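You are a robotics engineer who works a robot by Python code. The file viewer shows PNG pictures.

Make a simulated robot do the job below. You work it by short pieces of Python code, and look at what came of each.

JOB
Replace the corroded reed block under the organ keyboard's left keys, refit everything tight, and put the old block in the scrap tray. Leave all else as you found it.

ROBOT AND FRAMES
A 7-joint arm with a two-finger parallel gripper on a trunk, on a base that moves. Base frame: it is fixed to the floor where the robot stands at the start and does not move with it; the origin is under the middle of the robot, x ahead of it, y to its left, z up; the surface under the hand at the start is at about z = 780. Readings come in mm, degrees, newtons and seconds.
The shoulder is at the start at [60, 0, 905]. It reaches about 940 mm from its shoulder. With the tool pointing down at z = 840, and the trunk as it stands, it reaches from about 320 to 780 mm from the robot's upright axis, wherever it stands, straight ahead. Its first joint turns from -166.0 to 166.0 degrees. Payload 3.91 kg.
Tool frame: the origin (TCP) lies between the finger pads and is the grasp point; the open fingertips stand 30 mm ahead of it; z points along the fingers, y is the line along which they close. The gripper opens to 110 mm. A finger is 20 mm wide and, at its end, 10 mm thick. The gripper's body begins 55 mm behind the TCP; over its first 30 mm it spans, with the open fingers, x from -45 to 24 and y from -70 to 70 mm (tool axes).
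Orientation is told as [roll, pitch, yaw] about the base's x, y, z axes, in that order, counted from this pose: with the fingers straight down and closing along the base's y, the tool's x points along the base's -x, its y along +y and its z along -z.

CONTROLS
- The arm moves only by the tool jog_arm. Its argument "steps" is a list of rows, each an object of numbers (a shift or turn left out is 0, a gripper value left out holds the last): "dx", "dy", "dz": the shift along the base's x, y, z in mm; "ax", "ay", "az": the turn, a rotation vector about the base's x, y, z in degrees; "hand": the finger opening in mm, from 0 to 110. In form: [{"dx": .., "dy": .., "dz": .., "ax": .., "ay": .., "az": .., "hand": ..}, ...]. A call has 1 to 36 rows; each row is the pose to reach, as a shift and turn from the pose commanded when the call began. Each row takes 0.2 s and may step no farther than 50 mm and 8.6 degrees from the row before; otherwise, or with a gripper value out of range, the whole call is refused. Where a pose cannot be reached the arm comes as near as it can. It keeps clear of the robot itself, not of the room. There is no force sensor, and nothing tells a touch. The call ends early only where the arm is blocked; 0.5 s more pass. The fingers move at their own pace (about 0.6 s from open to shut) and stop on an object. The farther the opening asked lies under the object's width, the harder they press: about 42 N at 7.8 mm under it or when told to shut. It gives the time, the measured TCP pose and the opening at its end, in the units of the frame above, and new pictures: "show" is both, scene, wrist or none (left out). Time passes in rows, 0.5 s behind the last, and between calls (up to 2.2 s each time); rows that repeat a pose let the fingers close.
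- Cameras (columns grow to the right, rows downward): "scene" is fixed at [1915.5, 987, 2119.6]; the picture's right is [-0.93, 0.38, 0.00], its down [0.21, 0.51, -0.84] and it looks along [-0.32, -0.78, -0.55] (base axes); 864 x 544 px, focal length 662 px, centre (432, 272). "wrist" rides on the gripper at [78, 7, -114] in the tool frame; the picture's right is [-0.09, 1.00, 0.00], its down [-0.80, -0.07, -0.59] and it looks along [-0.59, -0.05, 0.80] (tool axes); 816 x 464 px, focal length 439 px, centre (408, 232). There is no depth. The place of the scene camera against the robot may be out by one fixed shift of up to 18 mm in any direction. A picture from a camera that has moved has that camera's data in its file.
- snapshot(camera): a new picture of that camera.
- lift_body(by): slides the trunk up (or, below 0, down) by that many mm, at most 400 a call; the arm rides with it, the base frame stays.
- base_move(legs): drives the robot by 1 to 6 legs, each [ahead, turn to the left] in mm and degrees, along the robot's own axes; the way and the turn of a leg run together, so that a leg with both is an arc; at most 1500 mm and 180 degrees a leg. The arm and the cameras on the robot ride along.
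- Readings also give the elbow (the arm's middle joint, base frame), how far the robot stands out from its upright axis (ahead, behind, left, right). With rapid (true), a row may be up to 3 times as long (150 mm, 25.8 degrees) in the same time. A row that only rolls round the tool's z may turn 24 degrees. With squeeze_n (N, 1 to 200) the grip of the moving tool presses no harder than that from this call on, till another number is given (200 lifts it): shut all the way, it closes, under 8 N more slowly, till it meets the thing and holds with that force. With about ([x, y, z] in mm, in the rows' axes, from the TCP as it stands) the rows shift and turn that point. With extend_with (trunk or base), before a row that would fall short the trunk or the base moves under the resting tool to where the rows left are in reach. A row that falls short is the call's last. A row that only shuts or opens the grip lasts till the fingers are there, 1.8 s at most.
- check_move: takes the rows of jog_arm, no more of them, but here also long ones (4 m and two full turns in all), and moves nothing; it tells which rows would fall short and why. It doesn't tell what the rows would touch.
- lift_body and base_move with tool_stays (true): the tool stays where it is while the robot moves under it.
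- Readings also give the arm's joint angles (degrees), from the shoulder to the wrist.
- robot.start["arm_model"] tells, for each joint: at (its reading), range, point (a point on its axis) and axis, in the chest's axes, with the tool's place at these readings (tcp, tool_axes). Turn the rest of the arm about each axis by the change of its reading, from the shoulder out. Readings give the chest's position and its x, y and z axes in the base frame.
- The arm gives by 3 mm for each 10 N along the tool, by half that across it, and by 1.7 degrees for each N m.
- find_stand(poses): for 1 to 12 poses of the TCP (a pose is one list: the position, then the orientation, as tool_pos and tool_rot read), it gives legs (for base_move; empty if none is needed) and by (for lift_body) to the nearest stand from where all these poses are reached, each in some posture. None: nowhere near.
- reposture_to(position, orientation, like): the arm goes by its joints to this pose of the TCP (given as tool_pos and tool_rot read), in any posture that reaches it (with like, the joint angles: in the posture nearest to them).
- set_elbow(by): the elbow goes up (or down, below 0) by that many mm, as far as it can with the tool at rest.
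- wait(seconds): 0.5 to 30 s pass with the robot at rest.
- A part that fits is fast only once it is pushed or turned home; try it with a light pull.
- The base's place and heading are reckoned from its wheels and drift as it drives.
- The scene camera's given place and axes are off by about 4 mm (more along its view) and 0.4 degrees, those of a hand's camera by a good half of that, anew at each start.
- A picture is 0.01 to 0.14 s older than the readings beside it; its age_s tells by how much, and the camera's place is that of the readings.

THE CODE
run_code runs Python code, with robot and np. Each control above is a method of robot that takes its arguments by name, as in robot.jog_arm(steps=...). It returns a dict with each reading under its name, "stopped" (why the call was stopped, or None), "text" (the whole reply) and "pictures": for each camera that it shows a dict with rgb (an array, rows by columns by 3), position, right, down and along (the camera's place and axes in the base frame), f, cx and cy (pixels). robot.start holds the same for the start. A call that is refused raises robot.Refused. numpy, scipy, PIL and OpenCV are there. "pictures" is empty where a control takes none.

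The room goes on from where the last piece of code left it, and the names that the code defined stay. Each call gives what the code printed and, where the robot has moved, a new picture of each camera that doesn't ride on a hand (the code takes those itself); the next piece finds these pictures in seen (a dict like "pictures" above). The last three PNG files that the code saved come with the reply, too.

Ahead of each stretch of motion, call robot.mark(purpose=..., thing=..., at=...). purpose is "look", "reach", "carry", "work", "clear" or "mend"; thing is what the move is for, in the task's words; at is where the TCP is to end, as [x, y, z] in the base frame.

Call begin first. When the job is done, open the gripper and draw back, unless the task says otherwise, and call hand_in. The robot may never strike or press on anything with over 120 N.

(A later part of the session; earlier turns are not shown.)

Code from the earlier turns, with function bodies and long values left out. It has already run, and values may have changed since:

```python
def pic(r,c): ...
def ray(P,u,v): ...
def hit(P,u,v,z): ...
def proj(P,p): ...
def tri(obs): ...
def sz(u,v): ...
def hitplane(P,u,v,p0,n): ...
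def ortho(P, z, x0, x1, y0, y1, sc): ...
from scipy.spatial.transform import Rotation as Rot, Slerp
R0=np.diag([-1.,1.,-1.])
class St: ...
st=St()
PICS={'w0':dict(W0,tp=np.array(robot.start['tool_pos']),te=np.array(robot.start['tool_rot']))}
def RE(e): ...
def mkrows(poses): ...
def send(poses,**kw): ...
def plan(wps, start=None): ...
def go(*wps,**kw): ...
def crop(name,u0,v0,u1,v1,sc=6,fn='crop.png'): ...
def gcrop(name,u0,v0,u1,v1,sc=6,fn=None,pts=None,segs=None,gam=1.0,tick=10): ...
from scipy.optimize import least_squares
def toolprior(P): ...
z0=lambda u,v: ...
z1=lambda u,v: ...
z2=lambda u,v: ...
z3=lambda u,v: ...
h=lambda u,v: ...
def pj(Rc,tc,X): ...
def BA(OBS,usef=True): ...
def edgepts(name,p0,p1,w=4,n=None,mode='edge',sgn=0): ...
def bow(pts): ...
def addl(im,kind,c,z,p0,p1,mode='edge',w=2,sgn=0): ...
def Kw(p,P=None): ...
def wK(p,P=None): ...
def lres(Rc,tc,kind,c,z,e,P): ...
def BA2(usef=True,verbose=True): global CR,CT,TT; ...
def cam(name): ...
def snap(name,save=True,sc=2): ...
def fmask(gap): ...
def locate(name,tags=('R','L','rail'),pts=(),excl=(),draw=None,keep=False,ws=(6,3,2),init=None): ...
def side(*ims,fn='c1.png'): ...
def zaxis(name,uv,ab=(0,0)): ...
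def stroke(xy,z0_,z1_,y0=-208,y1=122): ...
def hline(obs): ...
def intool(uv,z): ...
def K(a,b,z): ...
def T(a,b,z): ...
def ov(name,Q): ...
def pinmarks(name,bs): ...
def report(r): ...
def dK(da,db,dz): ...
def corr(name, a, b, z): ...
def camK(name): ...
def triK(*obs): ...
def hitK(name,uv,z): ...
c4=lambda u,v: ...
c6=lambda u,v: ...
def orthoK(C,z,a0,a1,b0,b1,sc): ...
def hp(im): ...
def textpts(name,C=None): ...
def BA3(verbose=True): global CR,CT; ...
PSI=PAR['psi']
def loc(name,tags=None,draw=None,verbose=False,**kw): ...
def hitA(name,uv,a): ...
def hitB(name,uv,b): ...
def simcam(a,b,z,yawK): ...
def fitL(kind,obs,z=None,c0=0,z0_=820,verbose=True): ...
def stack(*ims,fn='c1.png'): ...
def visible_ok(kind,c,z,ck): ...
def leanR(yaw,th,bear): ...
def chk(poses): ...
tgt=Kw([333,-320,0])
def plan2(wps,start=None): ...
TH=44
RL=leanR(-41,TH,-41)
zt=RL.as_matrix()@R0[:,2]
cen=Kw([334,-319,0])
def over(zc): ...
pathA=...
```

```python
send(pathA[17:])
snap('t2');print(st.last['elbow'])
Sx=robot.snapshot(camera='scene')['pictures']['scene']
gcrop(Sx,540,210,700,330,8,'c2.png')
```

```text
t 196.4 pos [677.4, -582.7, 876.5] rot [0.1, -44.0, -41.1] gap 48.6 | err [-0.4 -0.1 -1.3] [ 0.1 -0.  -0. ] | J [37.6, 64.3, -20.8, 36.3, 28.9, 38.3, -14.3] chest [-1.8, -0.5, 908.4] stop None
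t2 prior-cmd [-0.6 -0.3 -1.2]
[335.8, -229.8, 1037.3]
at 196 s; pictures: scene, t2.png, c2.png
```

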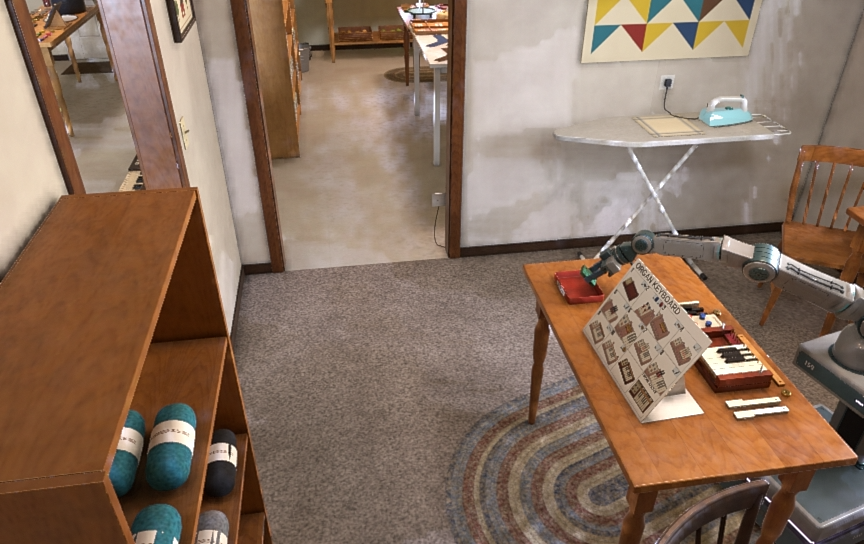

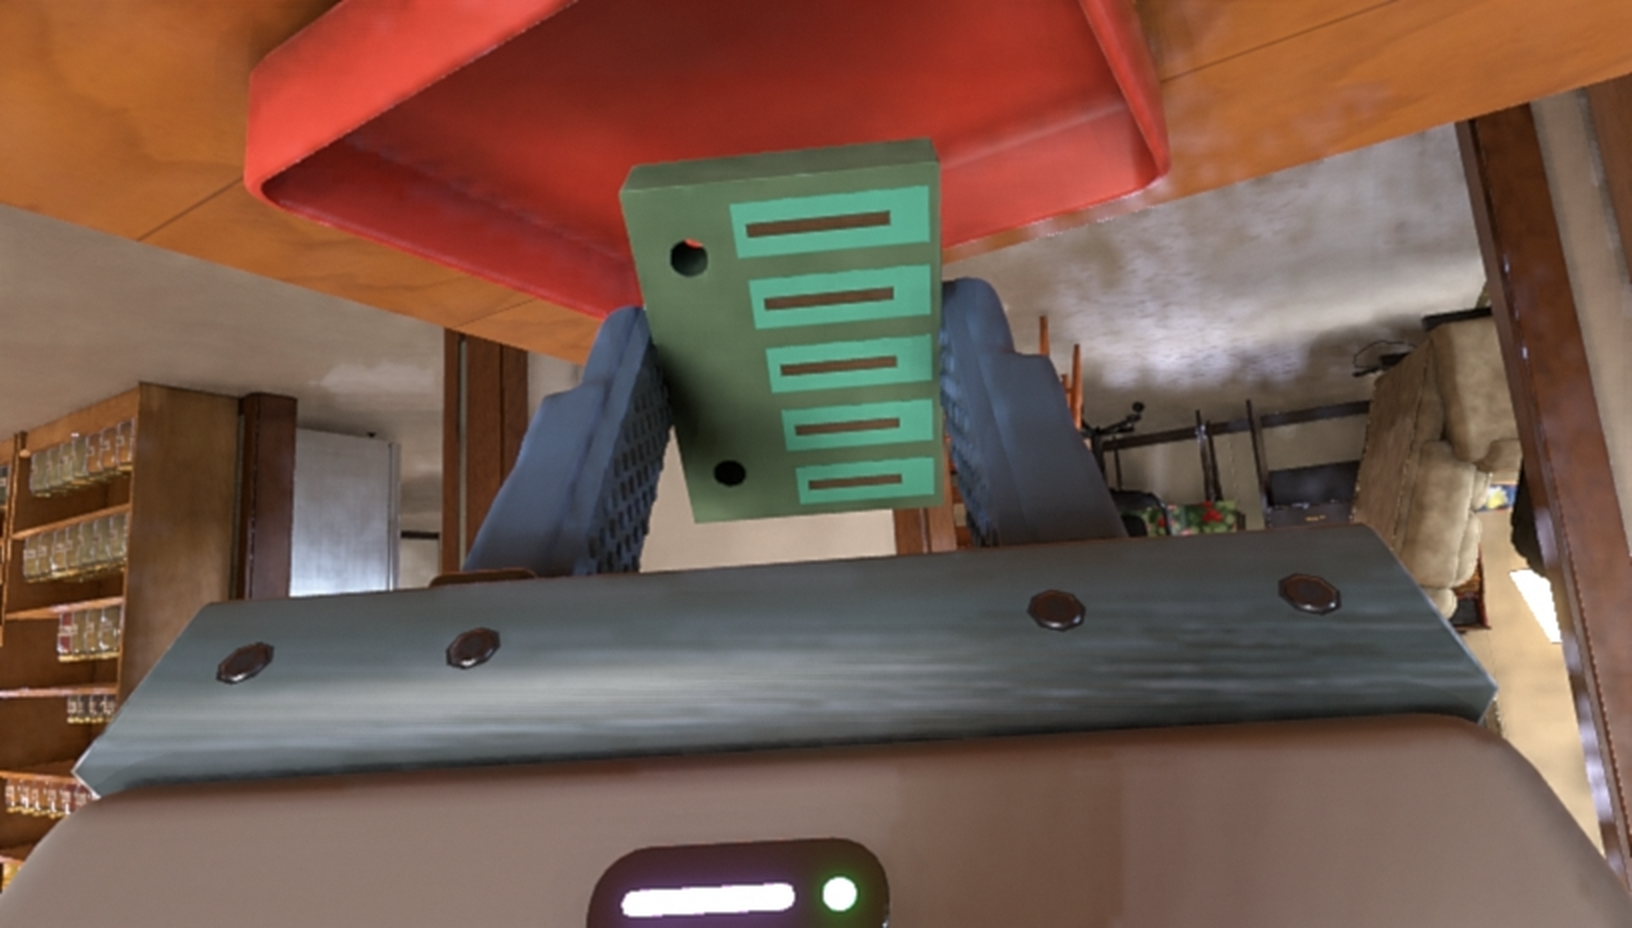

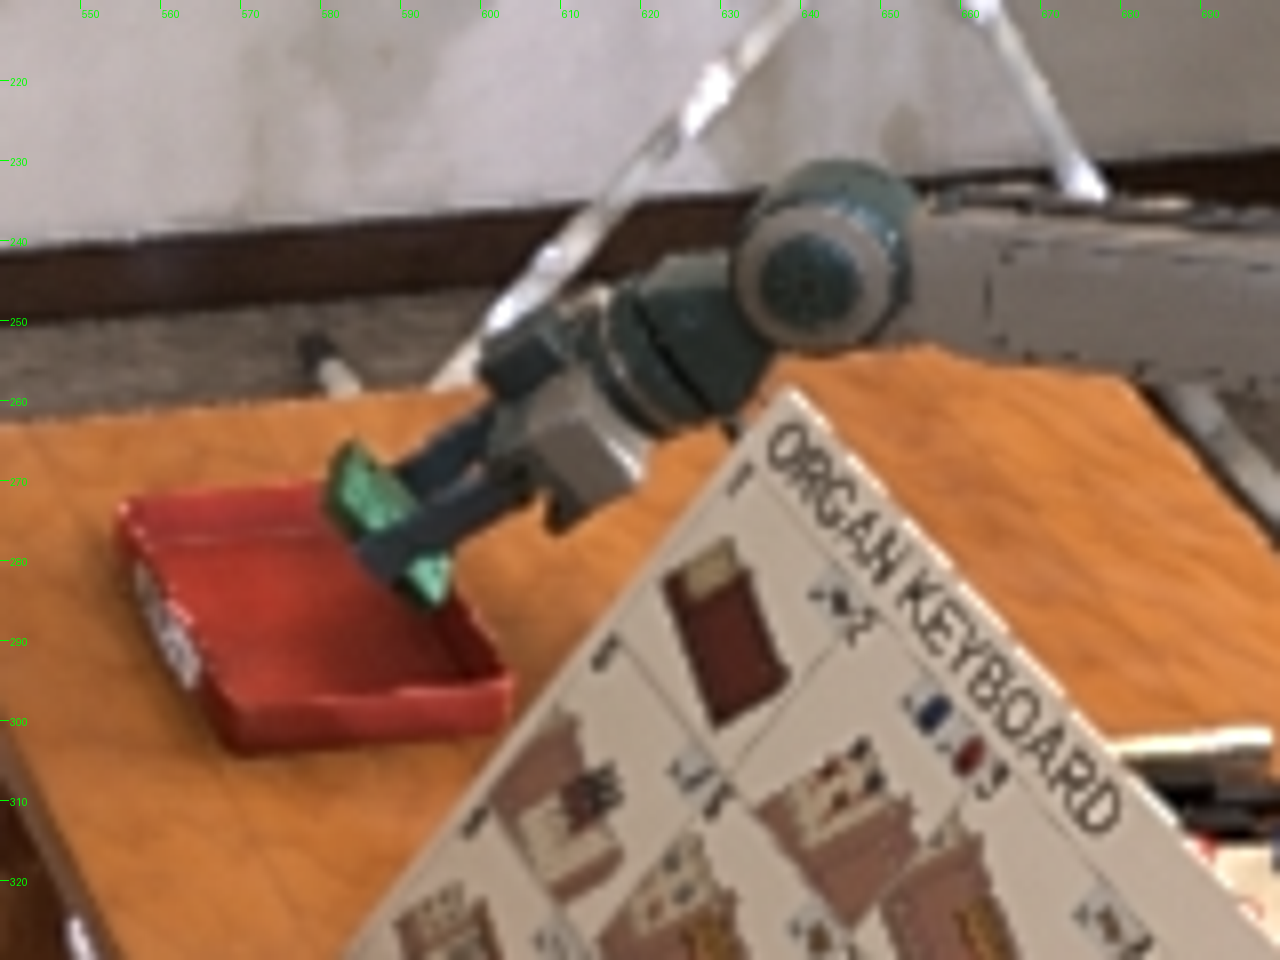

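```python
for uv in[(255,68),(338,2),(1135,3),(1158,70)]: print('foot',hitK('t2',h(*uv),779))
for z in(803,806,809): print(z,[hitK('t2',h(*uv),z)[:2].round().tolist() for uv in[(275,178),(568,3),(1083,3),(1152,160),(290,212),(600,318),(950,247),(1140,196)]])
p,R=toolprior(PICS['t2'])
for x in(-34,34):
  for y in(-25,25):
    print('block',wK(p+R@np.array([x,y,34.4])).round(),wK(p+R@np.array([x,y,20.5])).round())
for y in(-42,42): print('finger',wK(p+R@np.array([10,y,30])).round(),wK(p+R@np.array([10,y*49/42,5])).round(),wK(p+R@np.array([10,y*49/42,-10])).round())
```

```text
foot [ 291.47 -429.03  779.  ]
foot [ 289.94 -395.28  779.  ]
foot [ 386.91 -261.44  779.  ]
foot [ 416.1  -261.76  779.  ]
803 [[296.0, -429.0], [294.0, -336.0], [346.0, -265.0], [413.0, -266.0], [307.0, -442.0], [407.0, -441.0], [429.0, -324.0], [431.0, -272.0]]
806 [[294.0, -423.0], [292.0, -334.0], [342.0, -264.0], [407.0, -265.0], [304.0, -436.0], [401.0, -435.0], [423.0, -322.0], [424.0, -271.0]]
809 [[291.0, -418.0], [289.0, -331.0], [337.0, -264.0], [400.0, -264.0], [301.0, -430.0], [395.0, -429.0], [416.0, -319.0], [418.0, -270.0]]
block [ 348. -355.  875.] [ 340. -351.  885.]
block [ 371. -311.  875.] [ 362. -306.  885.]
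block [ 305. -333.  828.] [ 296. -328.  838.]
block [ 327. -288.  828.] [ 319. -284.  838.]
finger [ 309. -354.  848.] [ 291. -353.  866.] [ 282. -348.  877.]
finger [ 348. -280.  848.] [ 336. -265.  866.] [ 326. -261.  877.]
at 196 s; pictures: none, as the robot has not moved
```

```python
for TH in(44,47,50):
    RL=leanR(-41,TH,-41);zt=RL.as_matrix()@R0[:,2];cen=Kw([352,-333,0])
    pp=plan2([(over(845),RL,0,15),(over(815),RL,0,10),(over(793),RL,0,10)])
    print(TH,robot.check_move(steps=mkrows(pp))['text'])
```

```text
44 would fall short: row 2, 3 (row 2: the arm is stretched; short by 5.0 mm and 0.0 degrees; another posture of the arm reaches the last pose; with extend_with the robot looks for a place from which the rows are in reach)
47 every row is in reach
50 every row is in reach
at 196 s; pictures: scene
```

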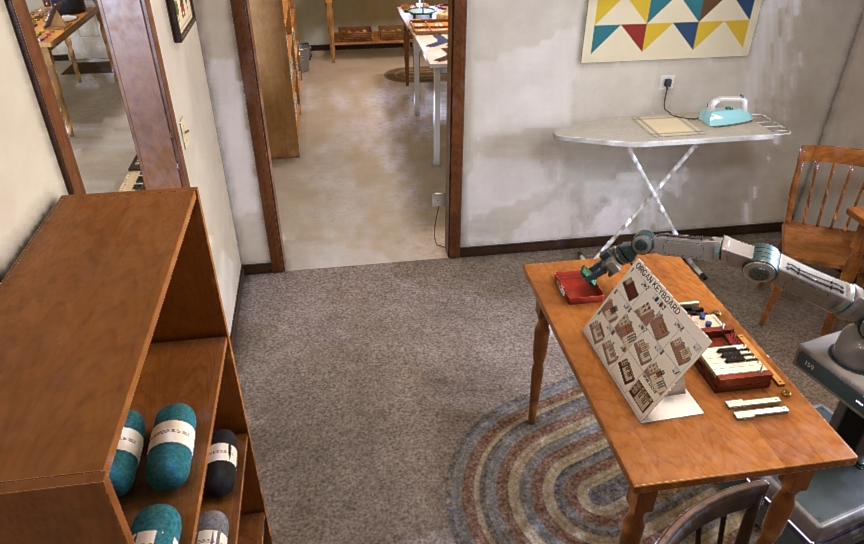

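```python
TH=47;RL=leanR(-41,TH,-41);zt=RL.as_matrix()@R0[:,2]
robot.mark(purpose='carry',thing='corroded reed block',at=over(797).tolist())
send(plan2([(over(848),RL,0,12),(over(824),RL,0,12),(over(814),RL,0,5)]))
snap('t3')
p,R=toolprior(PICS['t3']);print([wK(p+R@np.array([34,y,34.4])).round(1) for y in(-25,25)])
```

```text
t 198.2 pos [692.1, -601.0, 830.4] rot [0.0, -46.9, -41.2] gap 48.6 | err [ 0.9 -1.2 -2.4] [ 0.1  0.1 -0.2] | J [39.5, 72.1, -19.9, 28.7, 29.4, 34.7, -13.8] chest [-1.7, -0.6, 908.3] stop None
t3 prior-cmd [ 0.6 -1.7 -1.6]
[array([ 325.3, -348.3,  782.8]), array([ 348.3, -303.9,  782.9])]
at 198 s; pictures: scene, t3.png
```

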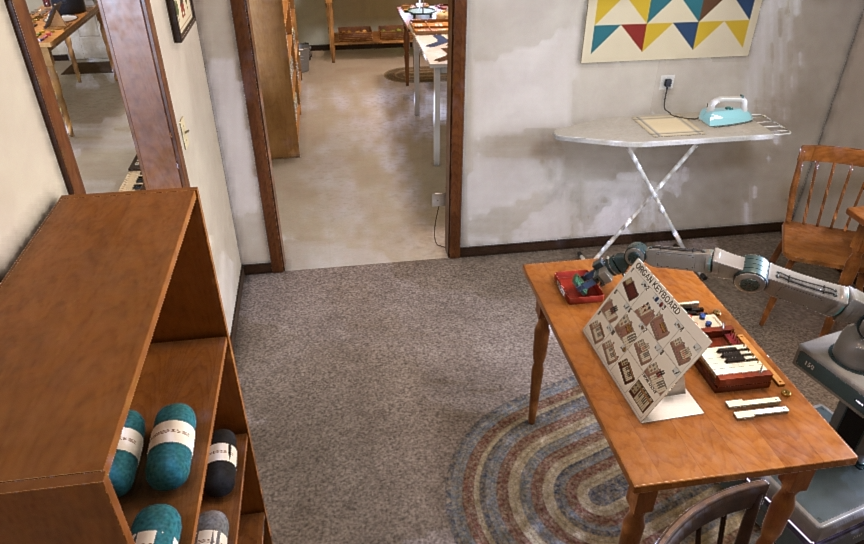

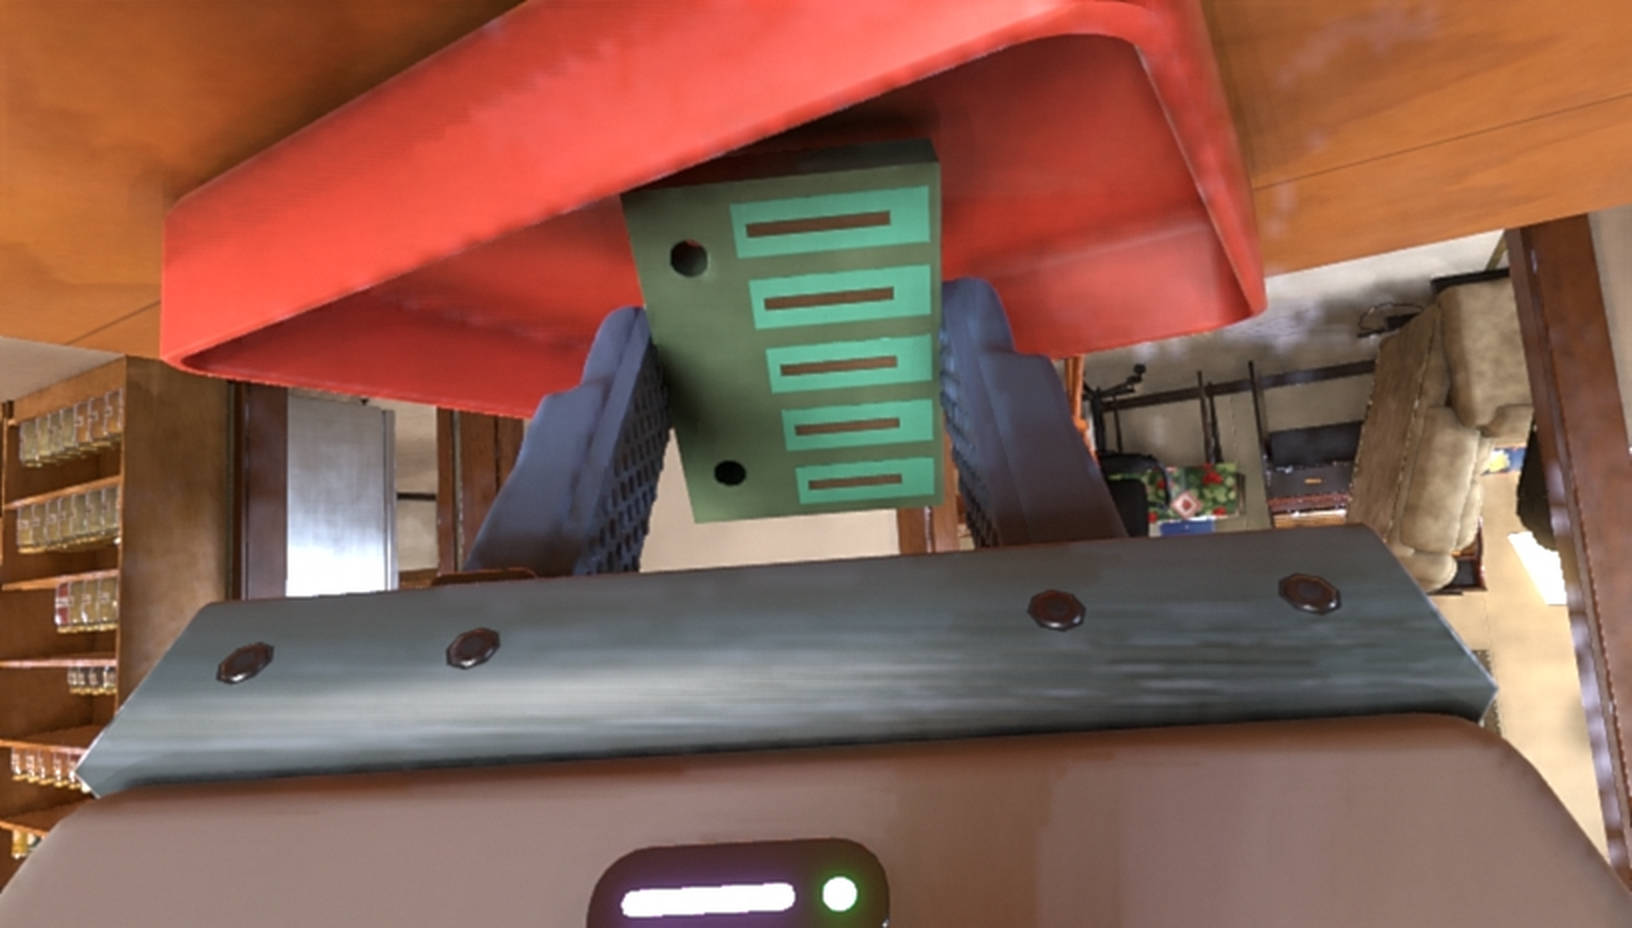

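```python
out=np.array([np.cos(np.radians(-41)),np.sin(np.radians(-41)),0]);p0=st.p.copy()
pp=plan2([(p0+[0,0,-1.5],None,0,5),(p0+out*4+[0,0,-5],None,0,3),(p0+out*8+[0,0,-10],None,0,3.5),(p0+out*10+[0,0,-15],None,0,3)])
t=robot.check_move(steps=mkrows(pp))['text'];print(t)
if 'every row' in t:
    send(pp,squeeze_n=5)
    snap('t4')
```

```text
every row is in reach
t 199.9 pos [698.5, -607.2, 816.5] rot [0.1, -46.9, -41.1] gap 49.9 | err [-0.2 -0.9 -1.3] [ 0.1  0.  -0. ] | J [40.8, 80.7, -29.7, 14.0, 36.8, 40.6, -10.2] chest [0.4, 0.7, 912.6] stop None
t4 prior-cmd [-0.3 -0.9 -1.5]
at 200 s; pictures: scene, t4.png
```

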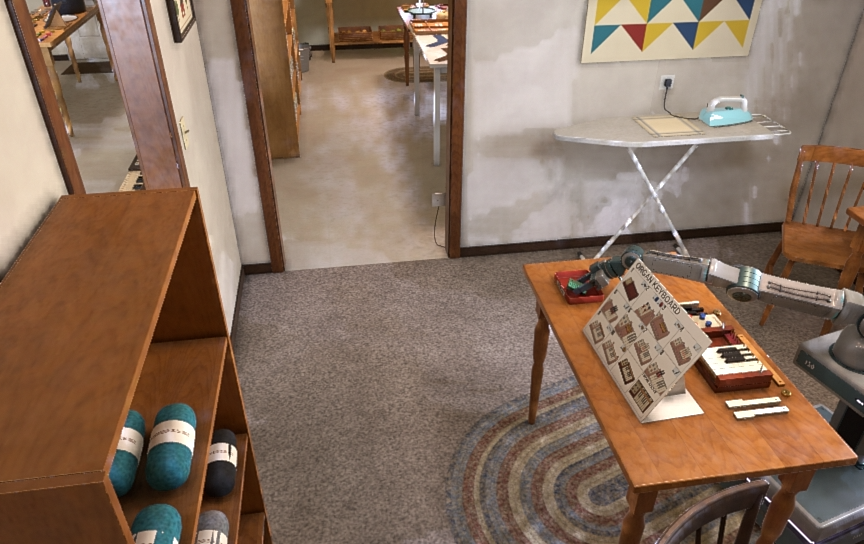

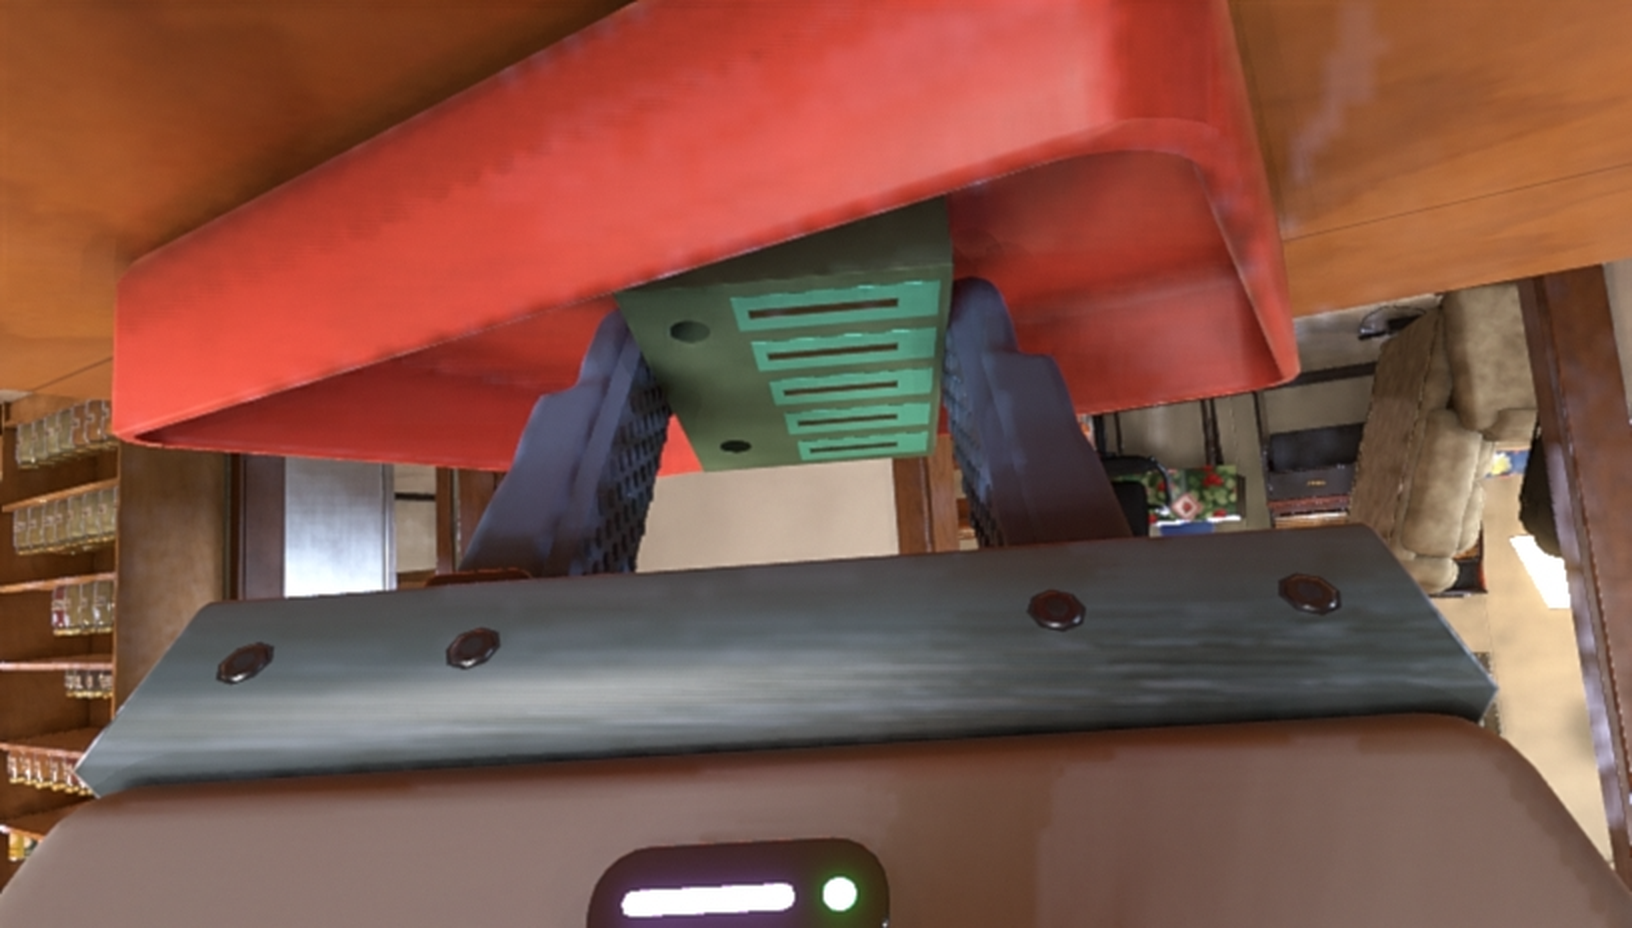

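```python
robot.mark(purpose='clear',thing='corroded reed block',at=(st.p-out*30+[0,0,65]).tolist())
p0=st.p.copy()
send(plan2([(p0,None,62,5),(p0,None,62,5),(p0-out*12+[0,0,25],None,62,14),(p0-out*32+[0,0,65],None,64,23)]),squeeze_n=200)
snap('t5')
robot.mark(purpose='reach',thing='new reed block',at=Kw([90,-307.5,813]).tolist())
send(plan2([(Kw([215,-305,895]),leanR(-20,28,-41),64,30),(Kw([120,-305,890]),leanR(35,3,-41),64,30),(K(92,-307,872),RE([0,0,PSI+84]),64,20),(K(90,-307.5,855),RE([0,0,PSI+88]),64,7)]))
st.e[:2]=0
snap('n1')
```

```text
t 201.8 pos [675.2, -587.0, 880.0] rot [0.1, -47.1, -41.0] gap 63.9 | err [ 0.6 -1.7 -2.8] [-0.  -0.1  0.1] | J [35.8, 62.7, -25.0, 42.1, 38.3, 33.0, -21.2] chest [0.5, 0.4, 912.5] stop None
t5 prior-cmd [ 0.2 -2.5 -2.5]
t 206.2 pos [456.8, -525.7, 854.8] rot [-0.2, 0.0, 74.2] gap 63.9 | err [-0.7 -1.  -2.5] [-0.1 -0.2 -0. ] | J [48.5, 49.9, -9.4, 57.7, 7.6, 72.8, -131.1] chest [-0.4, 2.3, 911.2] stop None
n1 prior-cmd [-0.5 -0.9 -3.6]
at 206 s; pictures: scene, t5.png, n1.png
```

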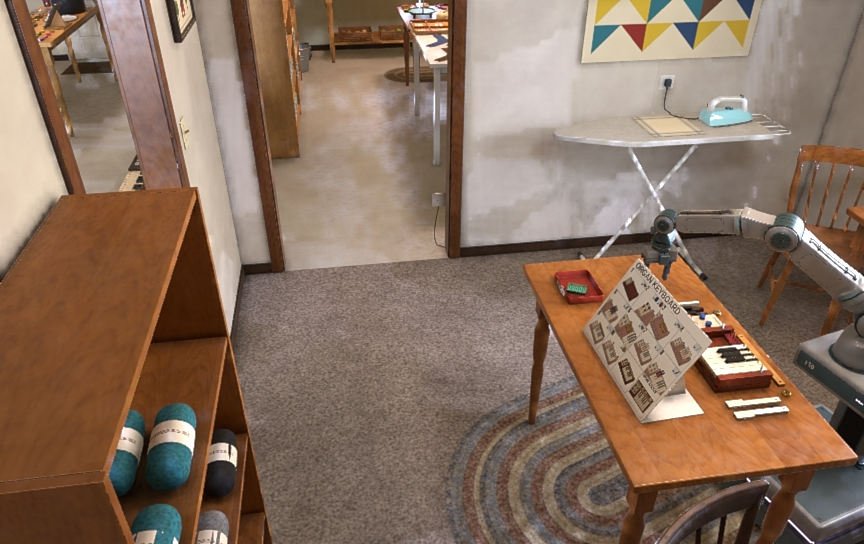

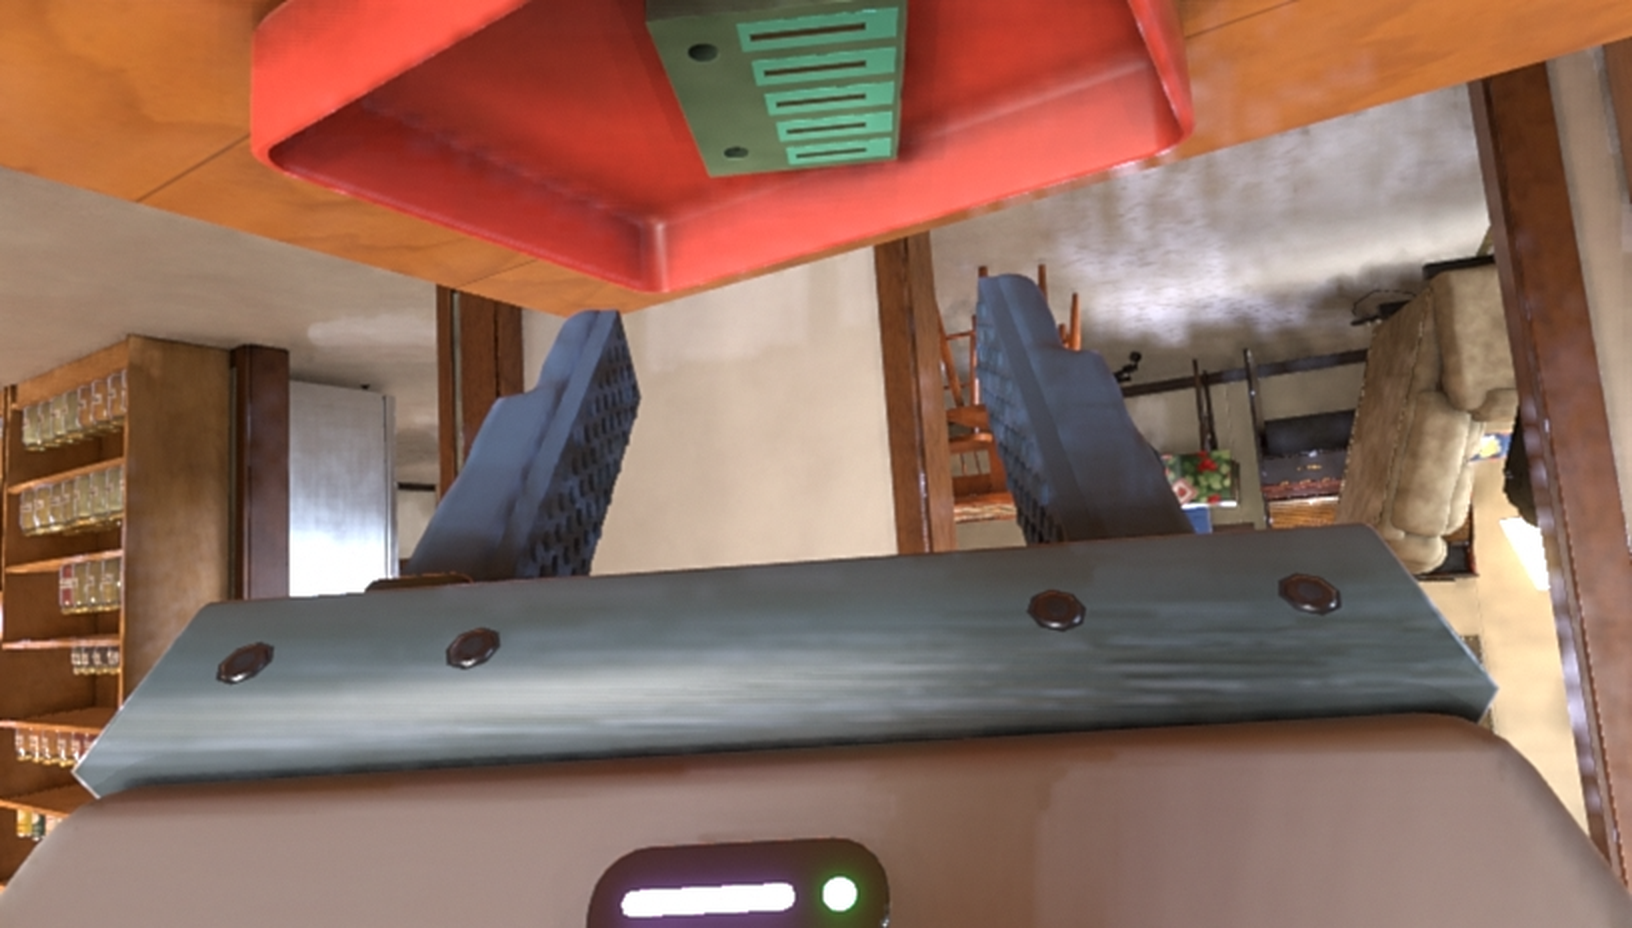

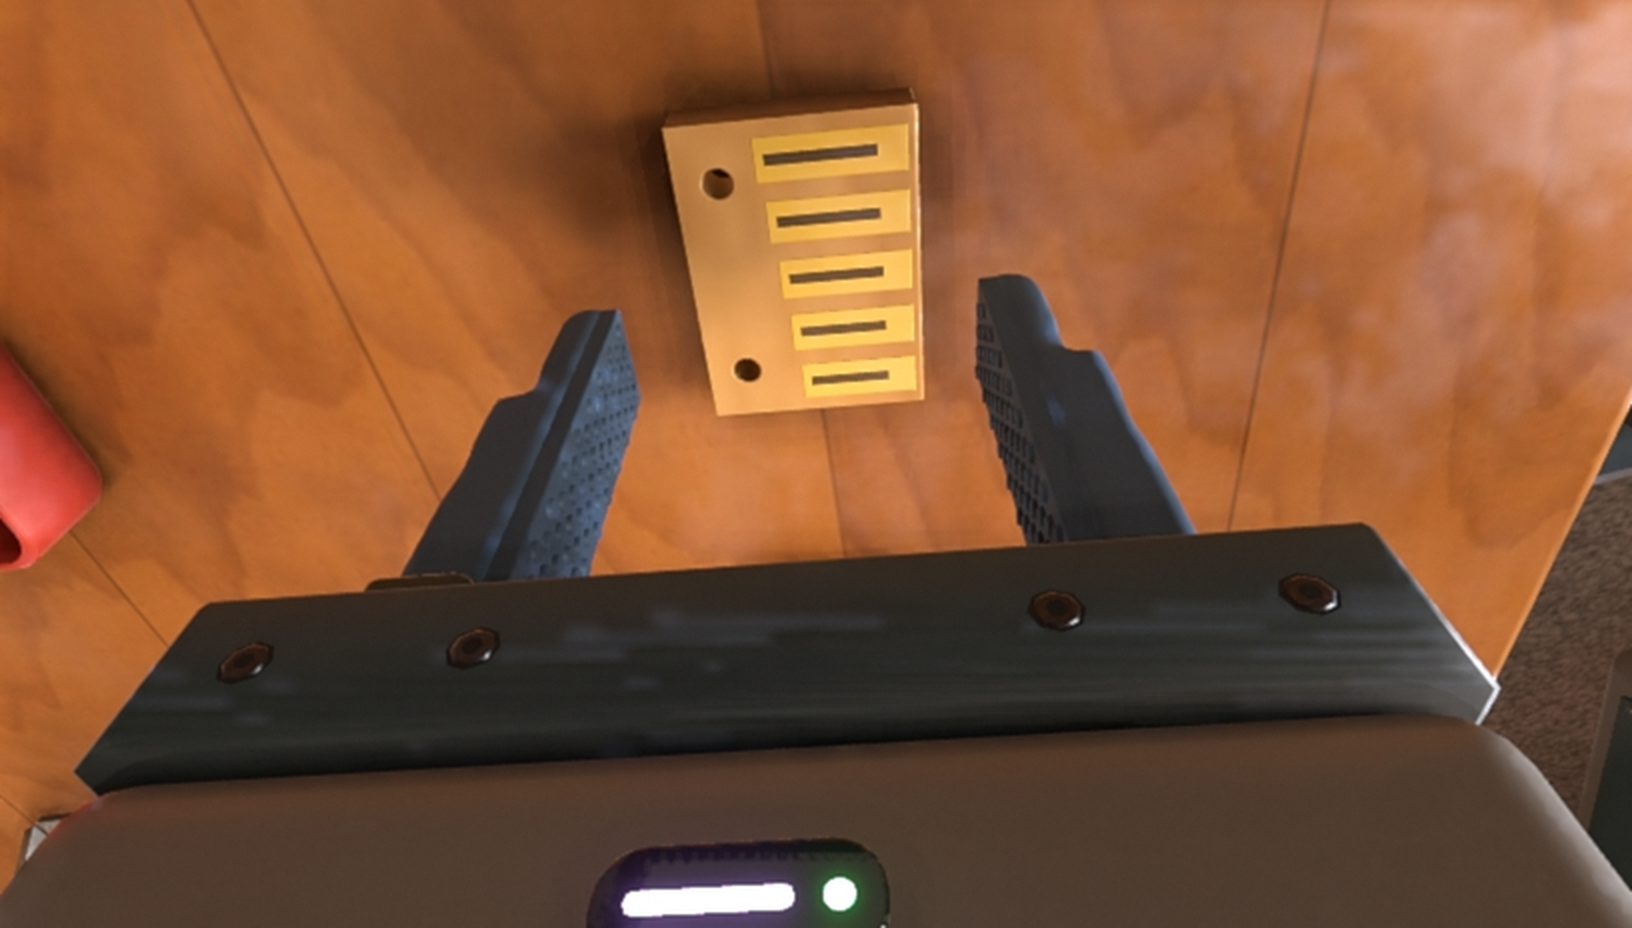

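```python
def inter(e1,e2):
    def ln(e):
        c=e.mean(0);t=np.linalg.svd(e-c)[2][0]
        for _ in range(2):
            d=(e-c)@[-t[1],t[0]];g=np.abs(d)<max(0.4,2*np.median(np.abs(d)));c=e[g].mean(0);t=np.linalg.svd(e[g]-c)[2][0]
        return c,t
    (c1,t1),(c2,t2)=ln(e1),ln(e2);s=np.linalg.solve(np.stack([t1,-t2],1),c2-c1);return c1+s[0]*t1
def fitobj(uvs,model,x0=(0,0,30,0),tilt=None):
    # object points in a tool-aligned frame; returns x,y,z,turn about tool z (and tilts)
    model=np.array(model,float)
    def res(x):
        R=Rot.from_rotvec([x[4],x[5],x[3]],degrees=True).as_matrix()
        return np.concatenate([(pj(CR,CT,model@R.T+x[:3])-uvs).ravel()/0.5,x[4:]/(tilt or 0.15)])
    s=least_squares(res,[*x0,0,0]);return s.x.round(2),np.abs(s.fun[:-2]*.5).max().round(2)
BM=[[34.15,-25.05,0],[34.15,25.05,0],[-34.15,25.05,0],[-34.15,-25.05,0],[22,-15.6,0],[-22,-15.6,0]]
print(fitobj(np.array([h(621,193),h(939,162),h(942,506),h(694,522),h(688.5,258),h(730,473)]),BM))
print(fitobj(np.array([h(662,128),h(918,103),h(924,400),h(718,415),h(717,184),h(747,370)]),BM))
print(wK(toolprior(PICS['n1'])[0]))
```

```text
(array([-0.82, -0.29, 21.78,  0.04, -0.02, -0.03]), np.float64(1.47))
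(array([-2.72,  0.22, 63.92, -0.04, -0.02,  0.06]), np.float64(0.93))
[  89.01357316 -307.65964323  853.7438282 ]
at 206 s; pictures: none, as the robot has not moved
```

```python
def dT(x,y,z): return RE(st.e).as_matrix()@R0@np.array([x,y,z],float)
def blockfit(name,x0):
    # refine the block's pose in the tool frame from its top edges and hole centres
    x=np.array([*x0,0,0],float)
    for w in(7,3,2):
        R=Rot.from_rotvec([x[4],x[5],x[3]],degrees=True).as_matrix();P=lambda q:pj(CR,CT,np.array(q,float)@R.T+x[:3])
        E=[]
        for A,B in[([31,-25.05,0],[14,-25.05,0]),([-18,-25.05,0],[-31,-25.05,0]),([31,25.05,0],[14,25.05,0]),([-18,25.05,0],[-31,25.05,0]),([-34.15,-22,0],[-34.15,22,0])]:
            uv=P([A,B]);E.append((A,B,edgepts(name,uv[0],uv[1],w=w)))
        def res(x):
            R=Rot.from_rotvec([x[4],x[5],x[3]],degrees=True).as_matrix();r=[x[4:]/0.1]
            for A,B,e in E:
                uv=pj(CR,CT,np.array([A,B],float)@R.T+x[:3]);t=uv[1]-uv[0];t/=np.linalg.norm(t);r.append((e-uv[0])@[-t[1],t[0]]/0.4)
            return np.concatenate(r)
        x=least_squares(res,x,loss='cauchy').x
    return x[:4].round(2)
print(blockfit('t1',(-.8,-.3,21.8,0)),blockfit('n1',(-2.7,.2,63.9,0)))
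p1=st.p+dT(-2.2,0.3,0)
go((p1+[0,0,-28],None,64,10),(p1+[0,0,-40.5],None,64,4.2))
snap('n2');print(blockfit('n2',(-.8,0,23,0)),wK(toolprior(PICS['n2'])[0]))
```

```text
[-0.64 -0.   21.26 -0.26] [-2.25  0.39 63.3  -0.09]
t 207.6 pos [459.6, -523.2, 814.0] rot [-0.2, 0.0, 74.2] gap 63.9 | err [ 1.8 -0.6 -2.8] [-0.1 -0.2 -0. ] | J [48.3, 51.8, -8.9, 60.8, 7.6, 67.9, -130.9] chest [-0.4, 2.2, 911.2] stop None
n2 prior-cmd [ 1.7 -0.9 -2.7]
[ 0.32  2.09 23.39 -0.14] [  90.90311244 -304.93048596  814.08473868]
at 208 s; pictures: scene, n2.png
```

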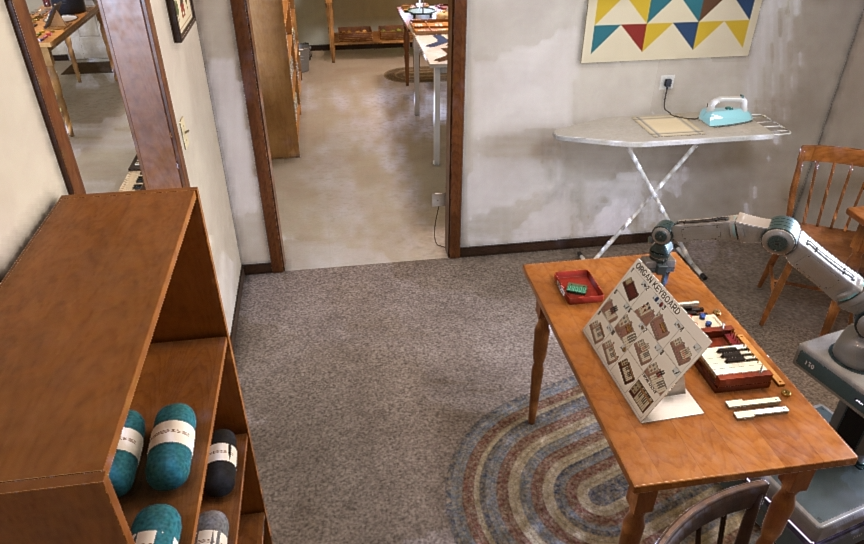

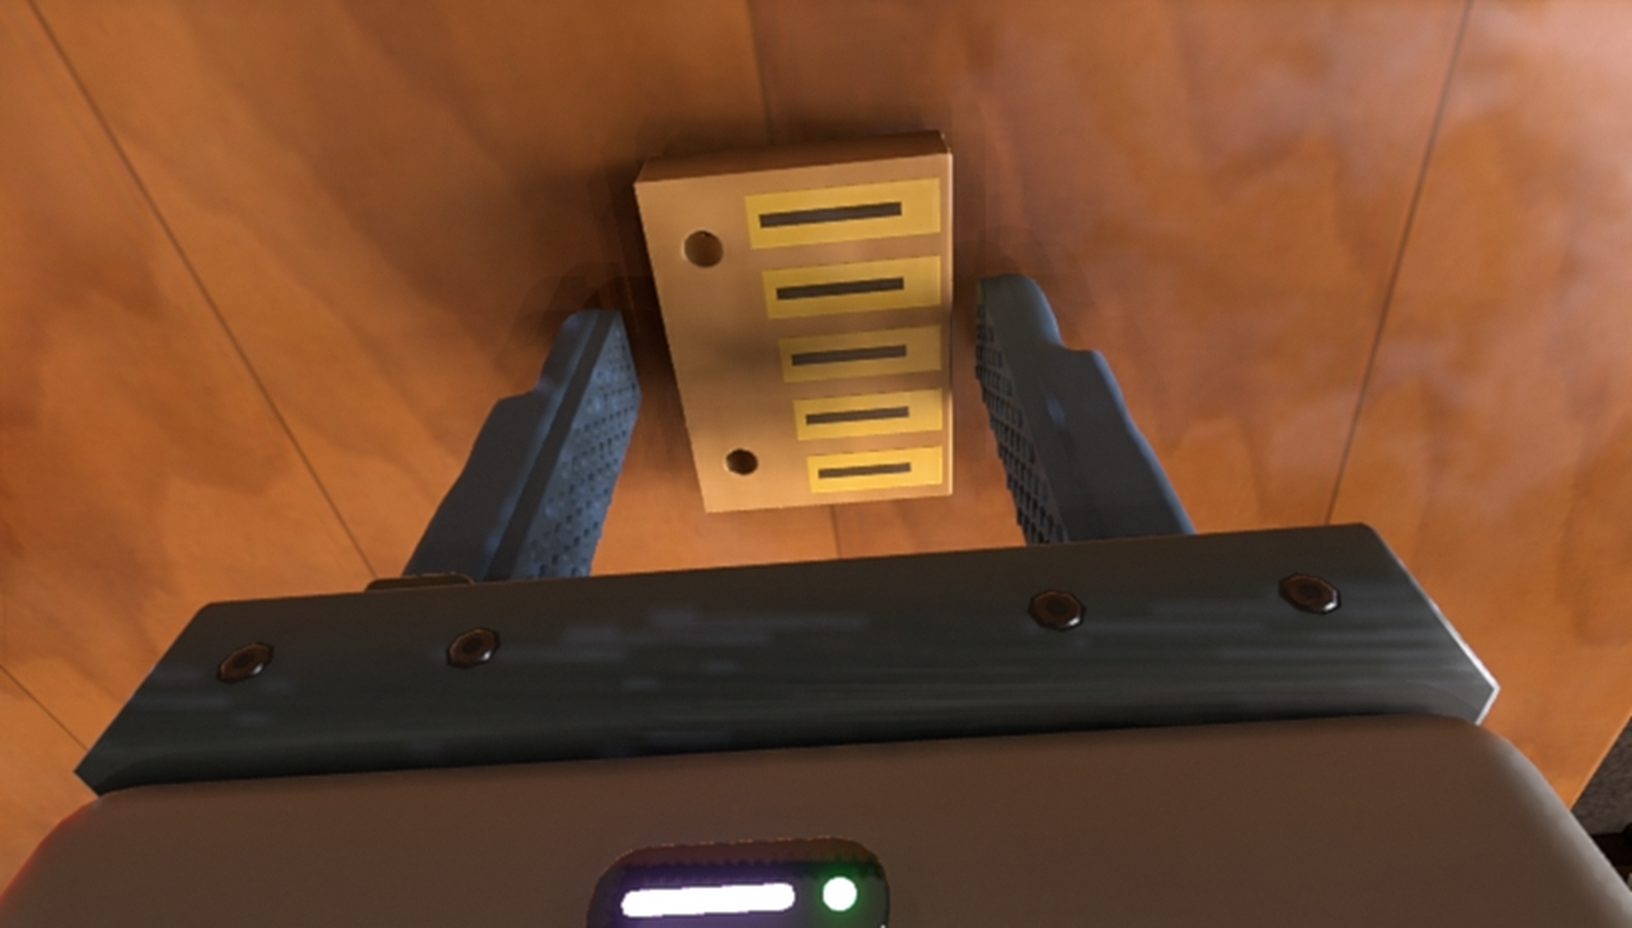

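```python
go((st.p+dT(0.7,1.8,1.4),None,56),(None,None,0),(None,None,0))
snap('n3',save=False);print(blockfit('n3',(-.5,0,22,0)))
robot.mark(purpose='carry',thing='new reed block',at=Kw([48.7,47.9,838]).tolist())
OFF=np.array([0.7,-2.0,-2.3])
go((st.p+[0,0,15],None,0,8),(K(85,-290,875),None,0,25),(K(78,-245,897),PSI+89,0,35),(K(51,20,895),PSI+90,0,38),(K(48.7,45,888),PSI+90,0,13),(K(48.7,47.9,874),PSI+90,0,4))
snap('n4');loc('n4',verbose=True,draw='c1.png');print(blockfit('n4',(-.5,0,22,0)))
```

```text
t 208.5 pos [457.2, -524.8, 813.5] rot [-0.2, 0.0, 74.2] gap 48.7 | err [ 1.3 -2.1 -1.9] [-0.1 -0.2 -0. ] | J [48.5, 51.7, -8.9, 61.2, 7.6, 67.6, -131.1] chest [-0.4, 2.2, 911.2] stop None
n3 prior-cmd [ 1.2 -1.4 -1.5]
[-0.52  0.06 22.66 -0.16]
t 213.2 pos [502.3, -170.5, 874.0] rot [0.1, 0.1, 76.0] gap 48.7 | err [ 0.4 -1.7 -2.3] [-0.1  0.1 -0.2] | J [16.7, 20.7, -5.2, 105.4, 2.1, 54.0, -98.9] chest [-0.5, 2.5, 911.4] stop None
n4 prior-cmd [ 0.4 -1.2 -2.4]
n4 K [ 48.45  48.22 873.39] tilt [0.15 0.11] yawK 89.75 |  vs prior [ 0.12 -0.48 -0.53  0.05  0.11  0.01] sd [0.17 0.11 0.14] | vs cmd [ 0.53 -1.63 -2.91] txt 0
    [('ab', 0.1), ('bci', -0.1), ('acf', -1.4), ('afb', 1.1), ('aff1', 0.1), ('bFl', 0.3), ('bFl', -1.1), ('afb', -0.3), ('aff1', 0.2)]
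[-2.05  0.11 22.82 -0.22]
at 213 s; pictures: scene, n4.png, c1.png
```

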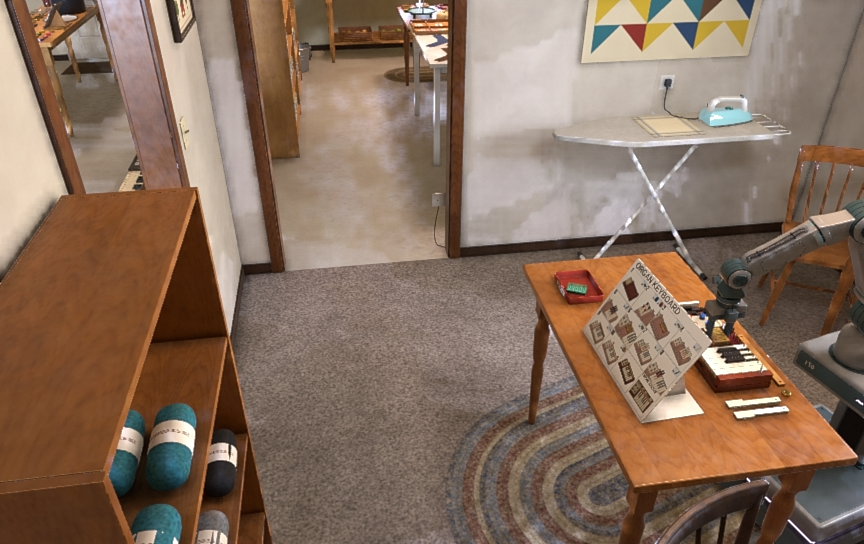

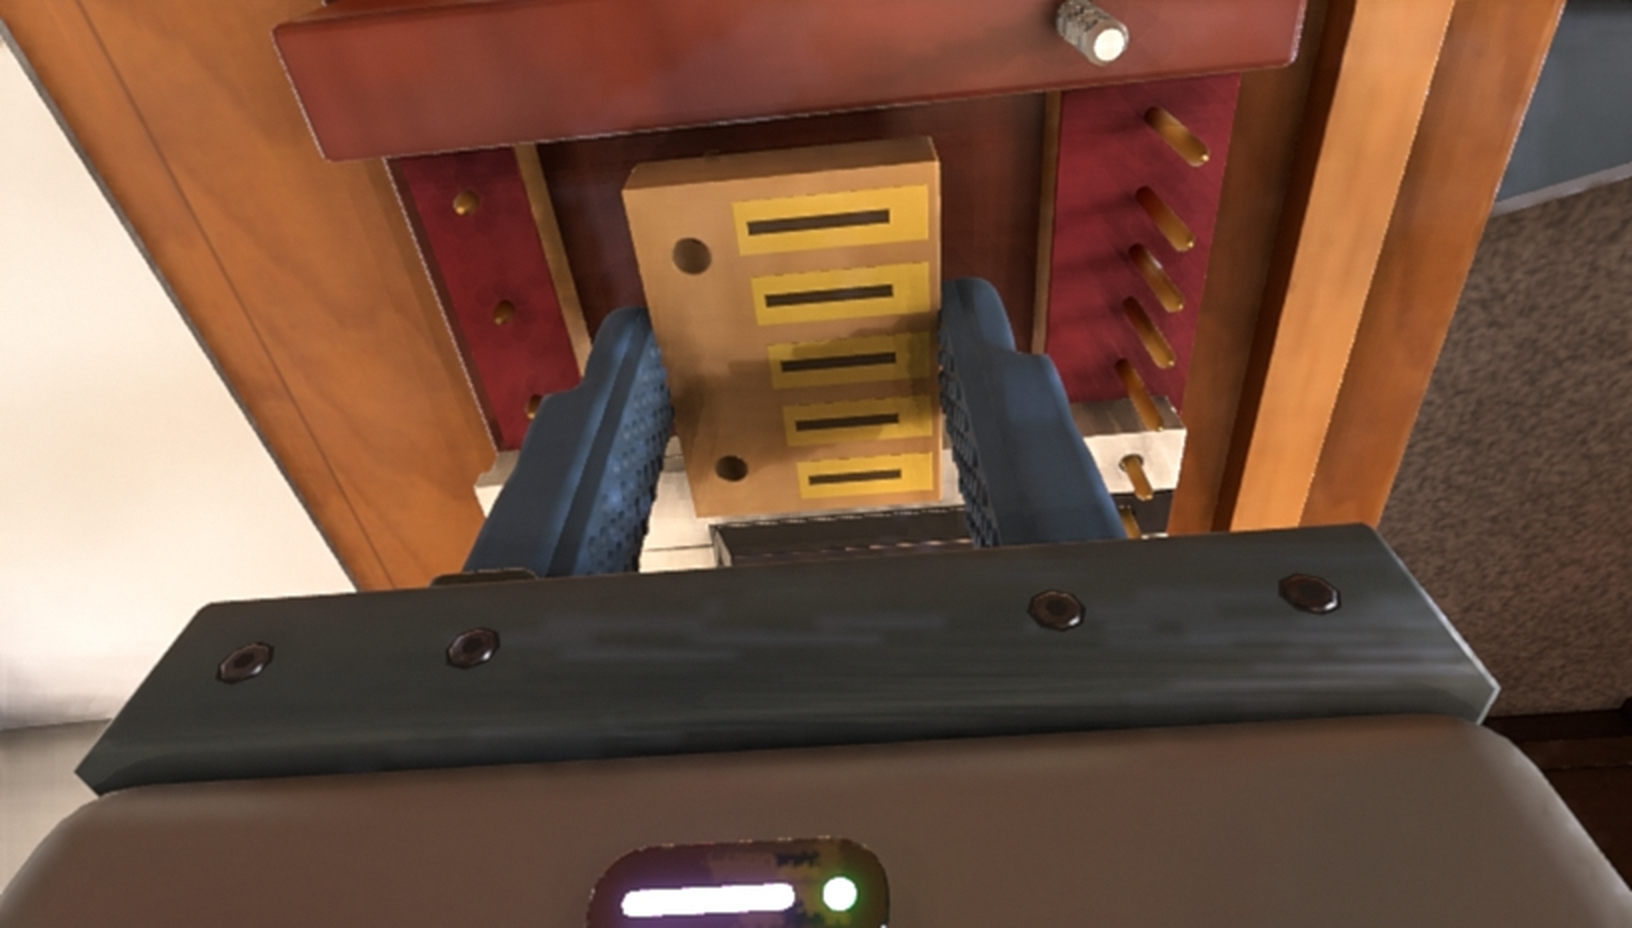

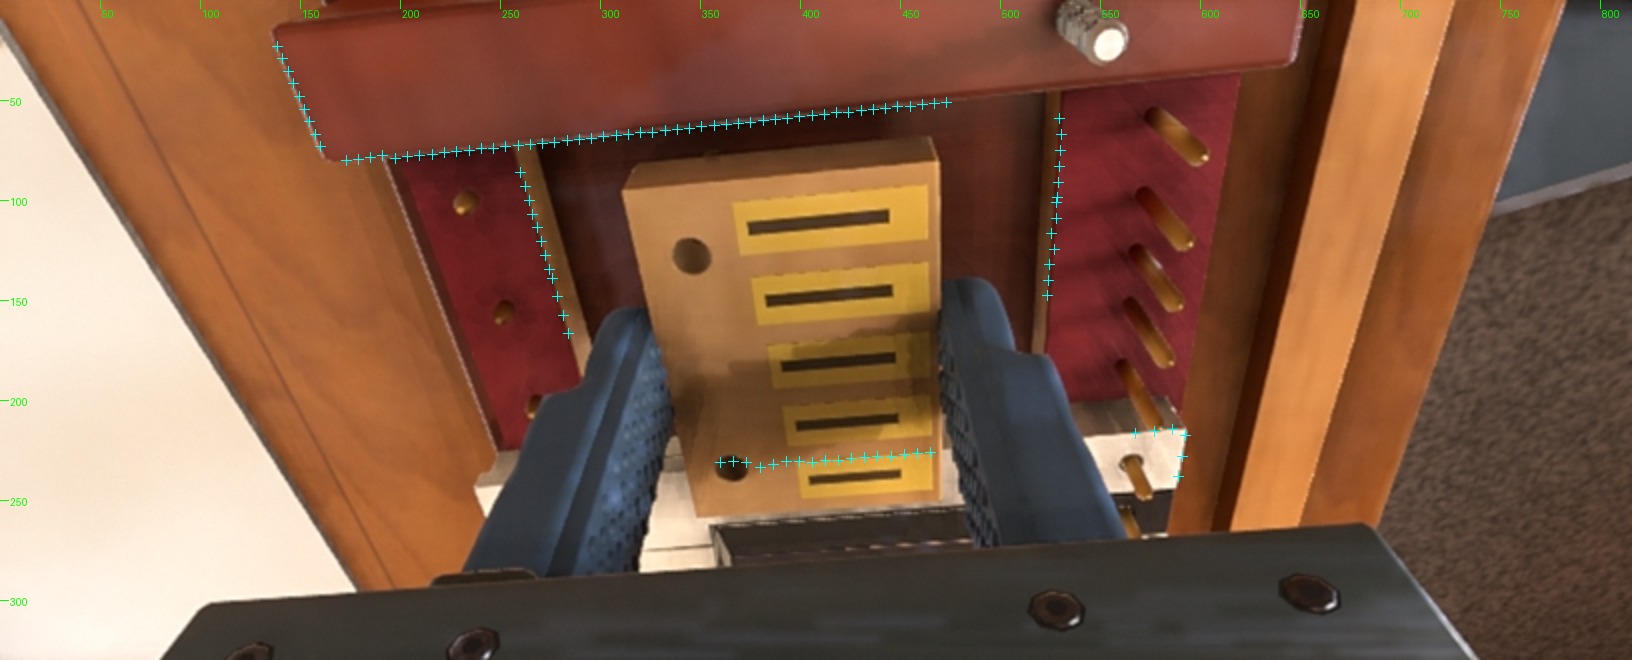

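```python
XB=[[(305,85),(318,75),(472,62),(477,260),(343,268)]]
loc('n4',excl=XB,pts=[([0,0,854.9],h(1108.5,43))])
go((corr('n4',48.6,47.4,853),PSI+90.1,0,4.2))
snap('n5');loc('n5',excl=XB,verbose=True)
```

```text
n4 K [ 48.44  48.32 873.45] tilt [0.15 0.16] yawK 89.71 |  vs prior [ 0.14 -0.38 -0.47 -0.01  0.13 -0.04] sd [0.14 0.1  0.13] | vs cmd [ 0.55 -1.53 -2.85] txt 0
t 214.6 pos [502.0, -171.1, 854.0] rot [0.1, 0.1, 76.5] gap 48.7 | err [ 0.2 -1.4 -1.9] [-0.1  0.1  0.2] | J [17.1, 22.3, -4.9, 106.8, 2.3, 51.1, -99.7] chest [-0.5, 2.4, 911.4] stop None
n5 prior-cmd [ 0.2 -0.8 -2.1]
n5 K [ 48.21  46.67 853.46] tilt [0.08 0.13] yawK 90.27 |  vs prior [-0.21 -1.32 -0.31 -0.02  0.    0.02] sd [0.12 0.11 0.11] | vs cmd [-0.01 -2.15 -2.39] txt 0
    [('bci', 0.0), ('acf', -0.2), ('afb', -0.0), ('bFl', 0.1), ('afb', -0.0), ('aff1', 0.8)]
at 215 s; pictures: scene, n5.png
```

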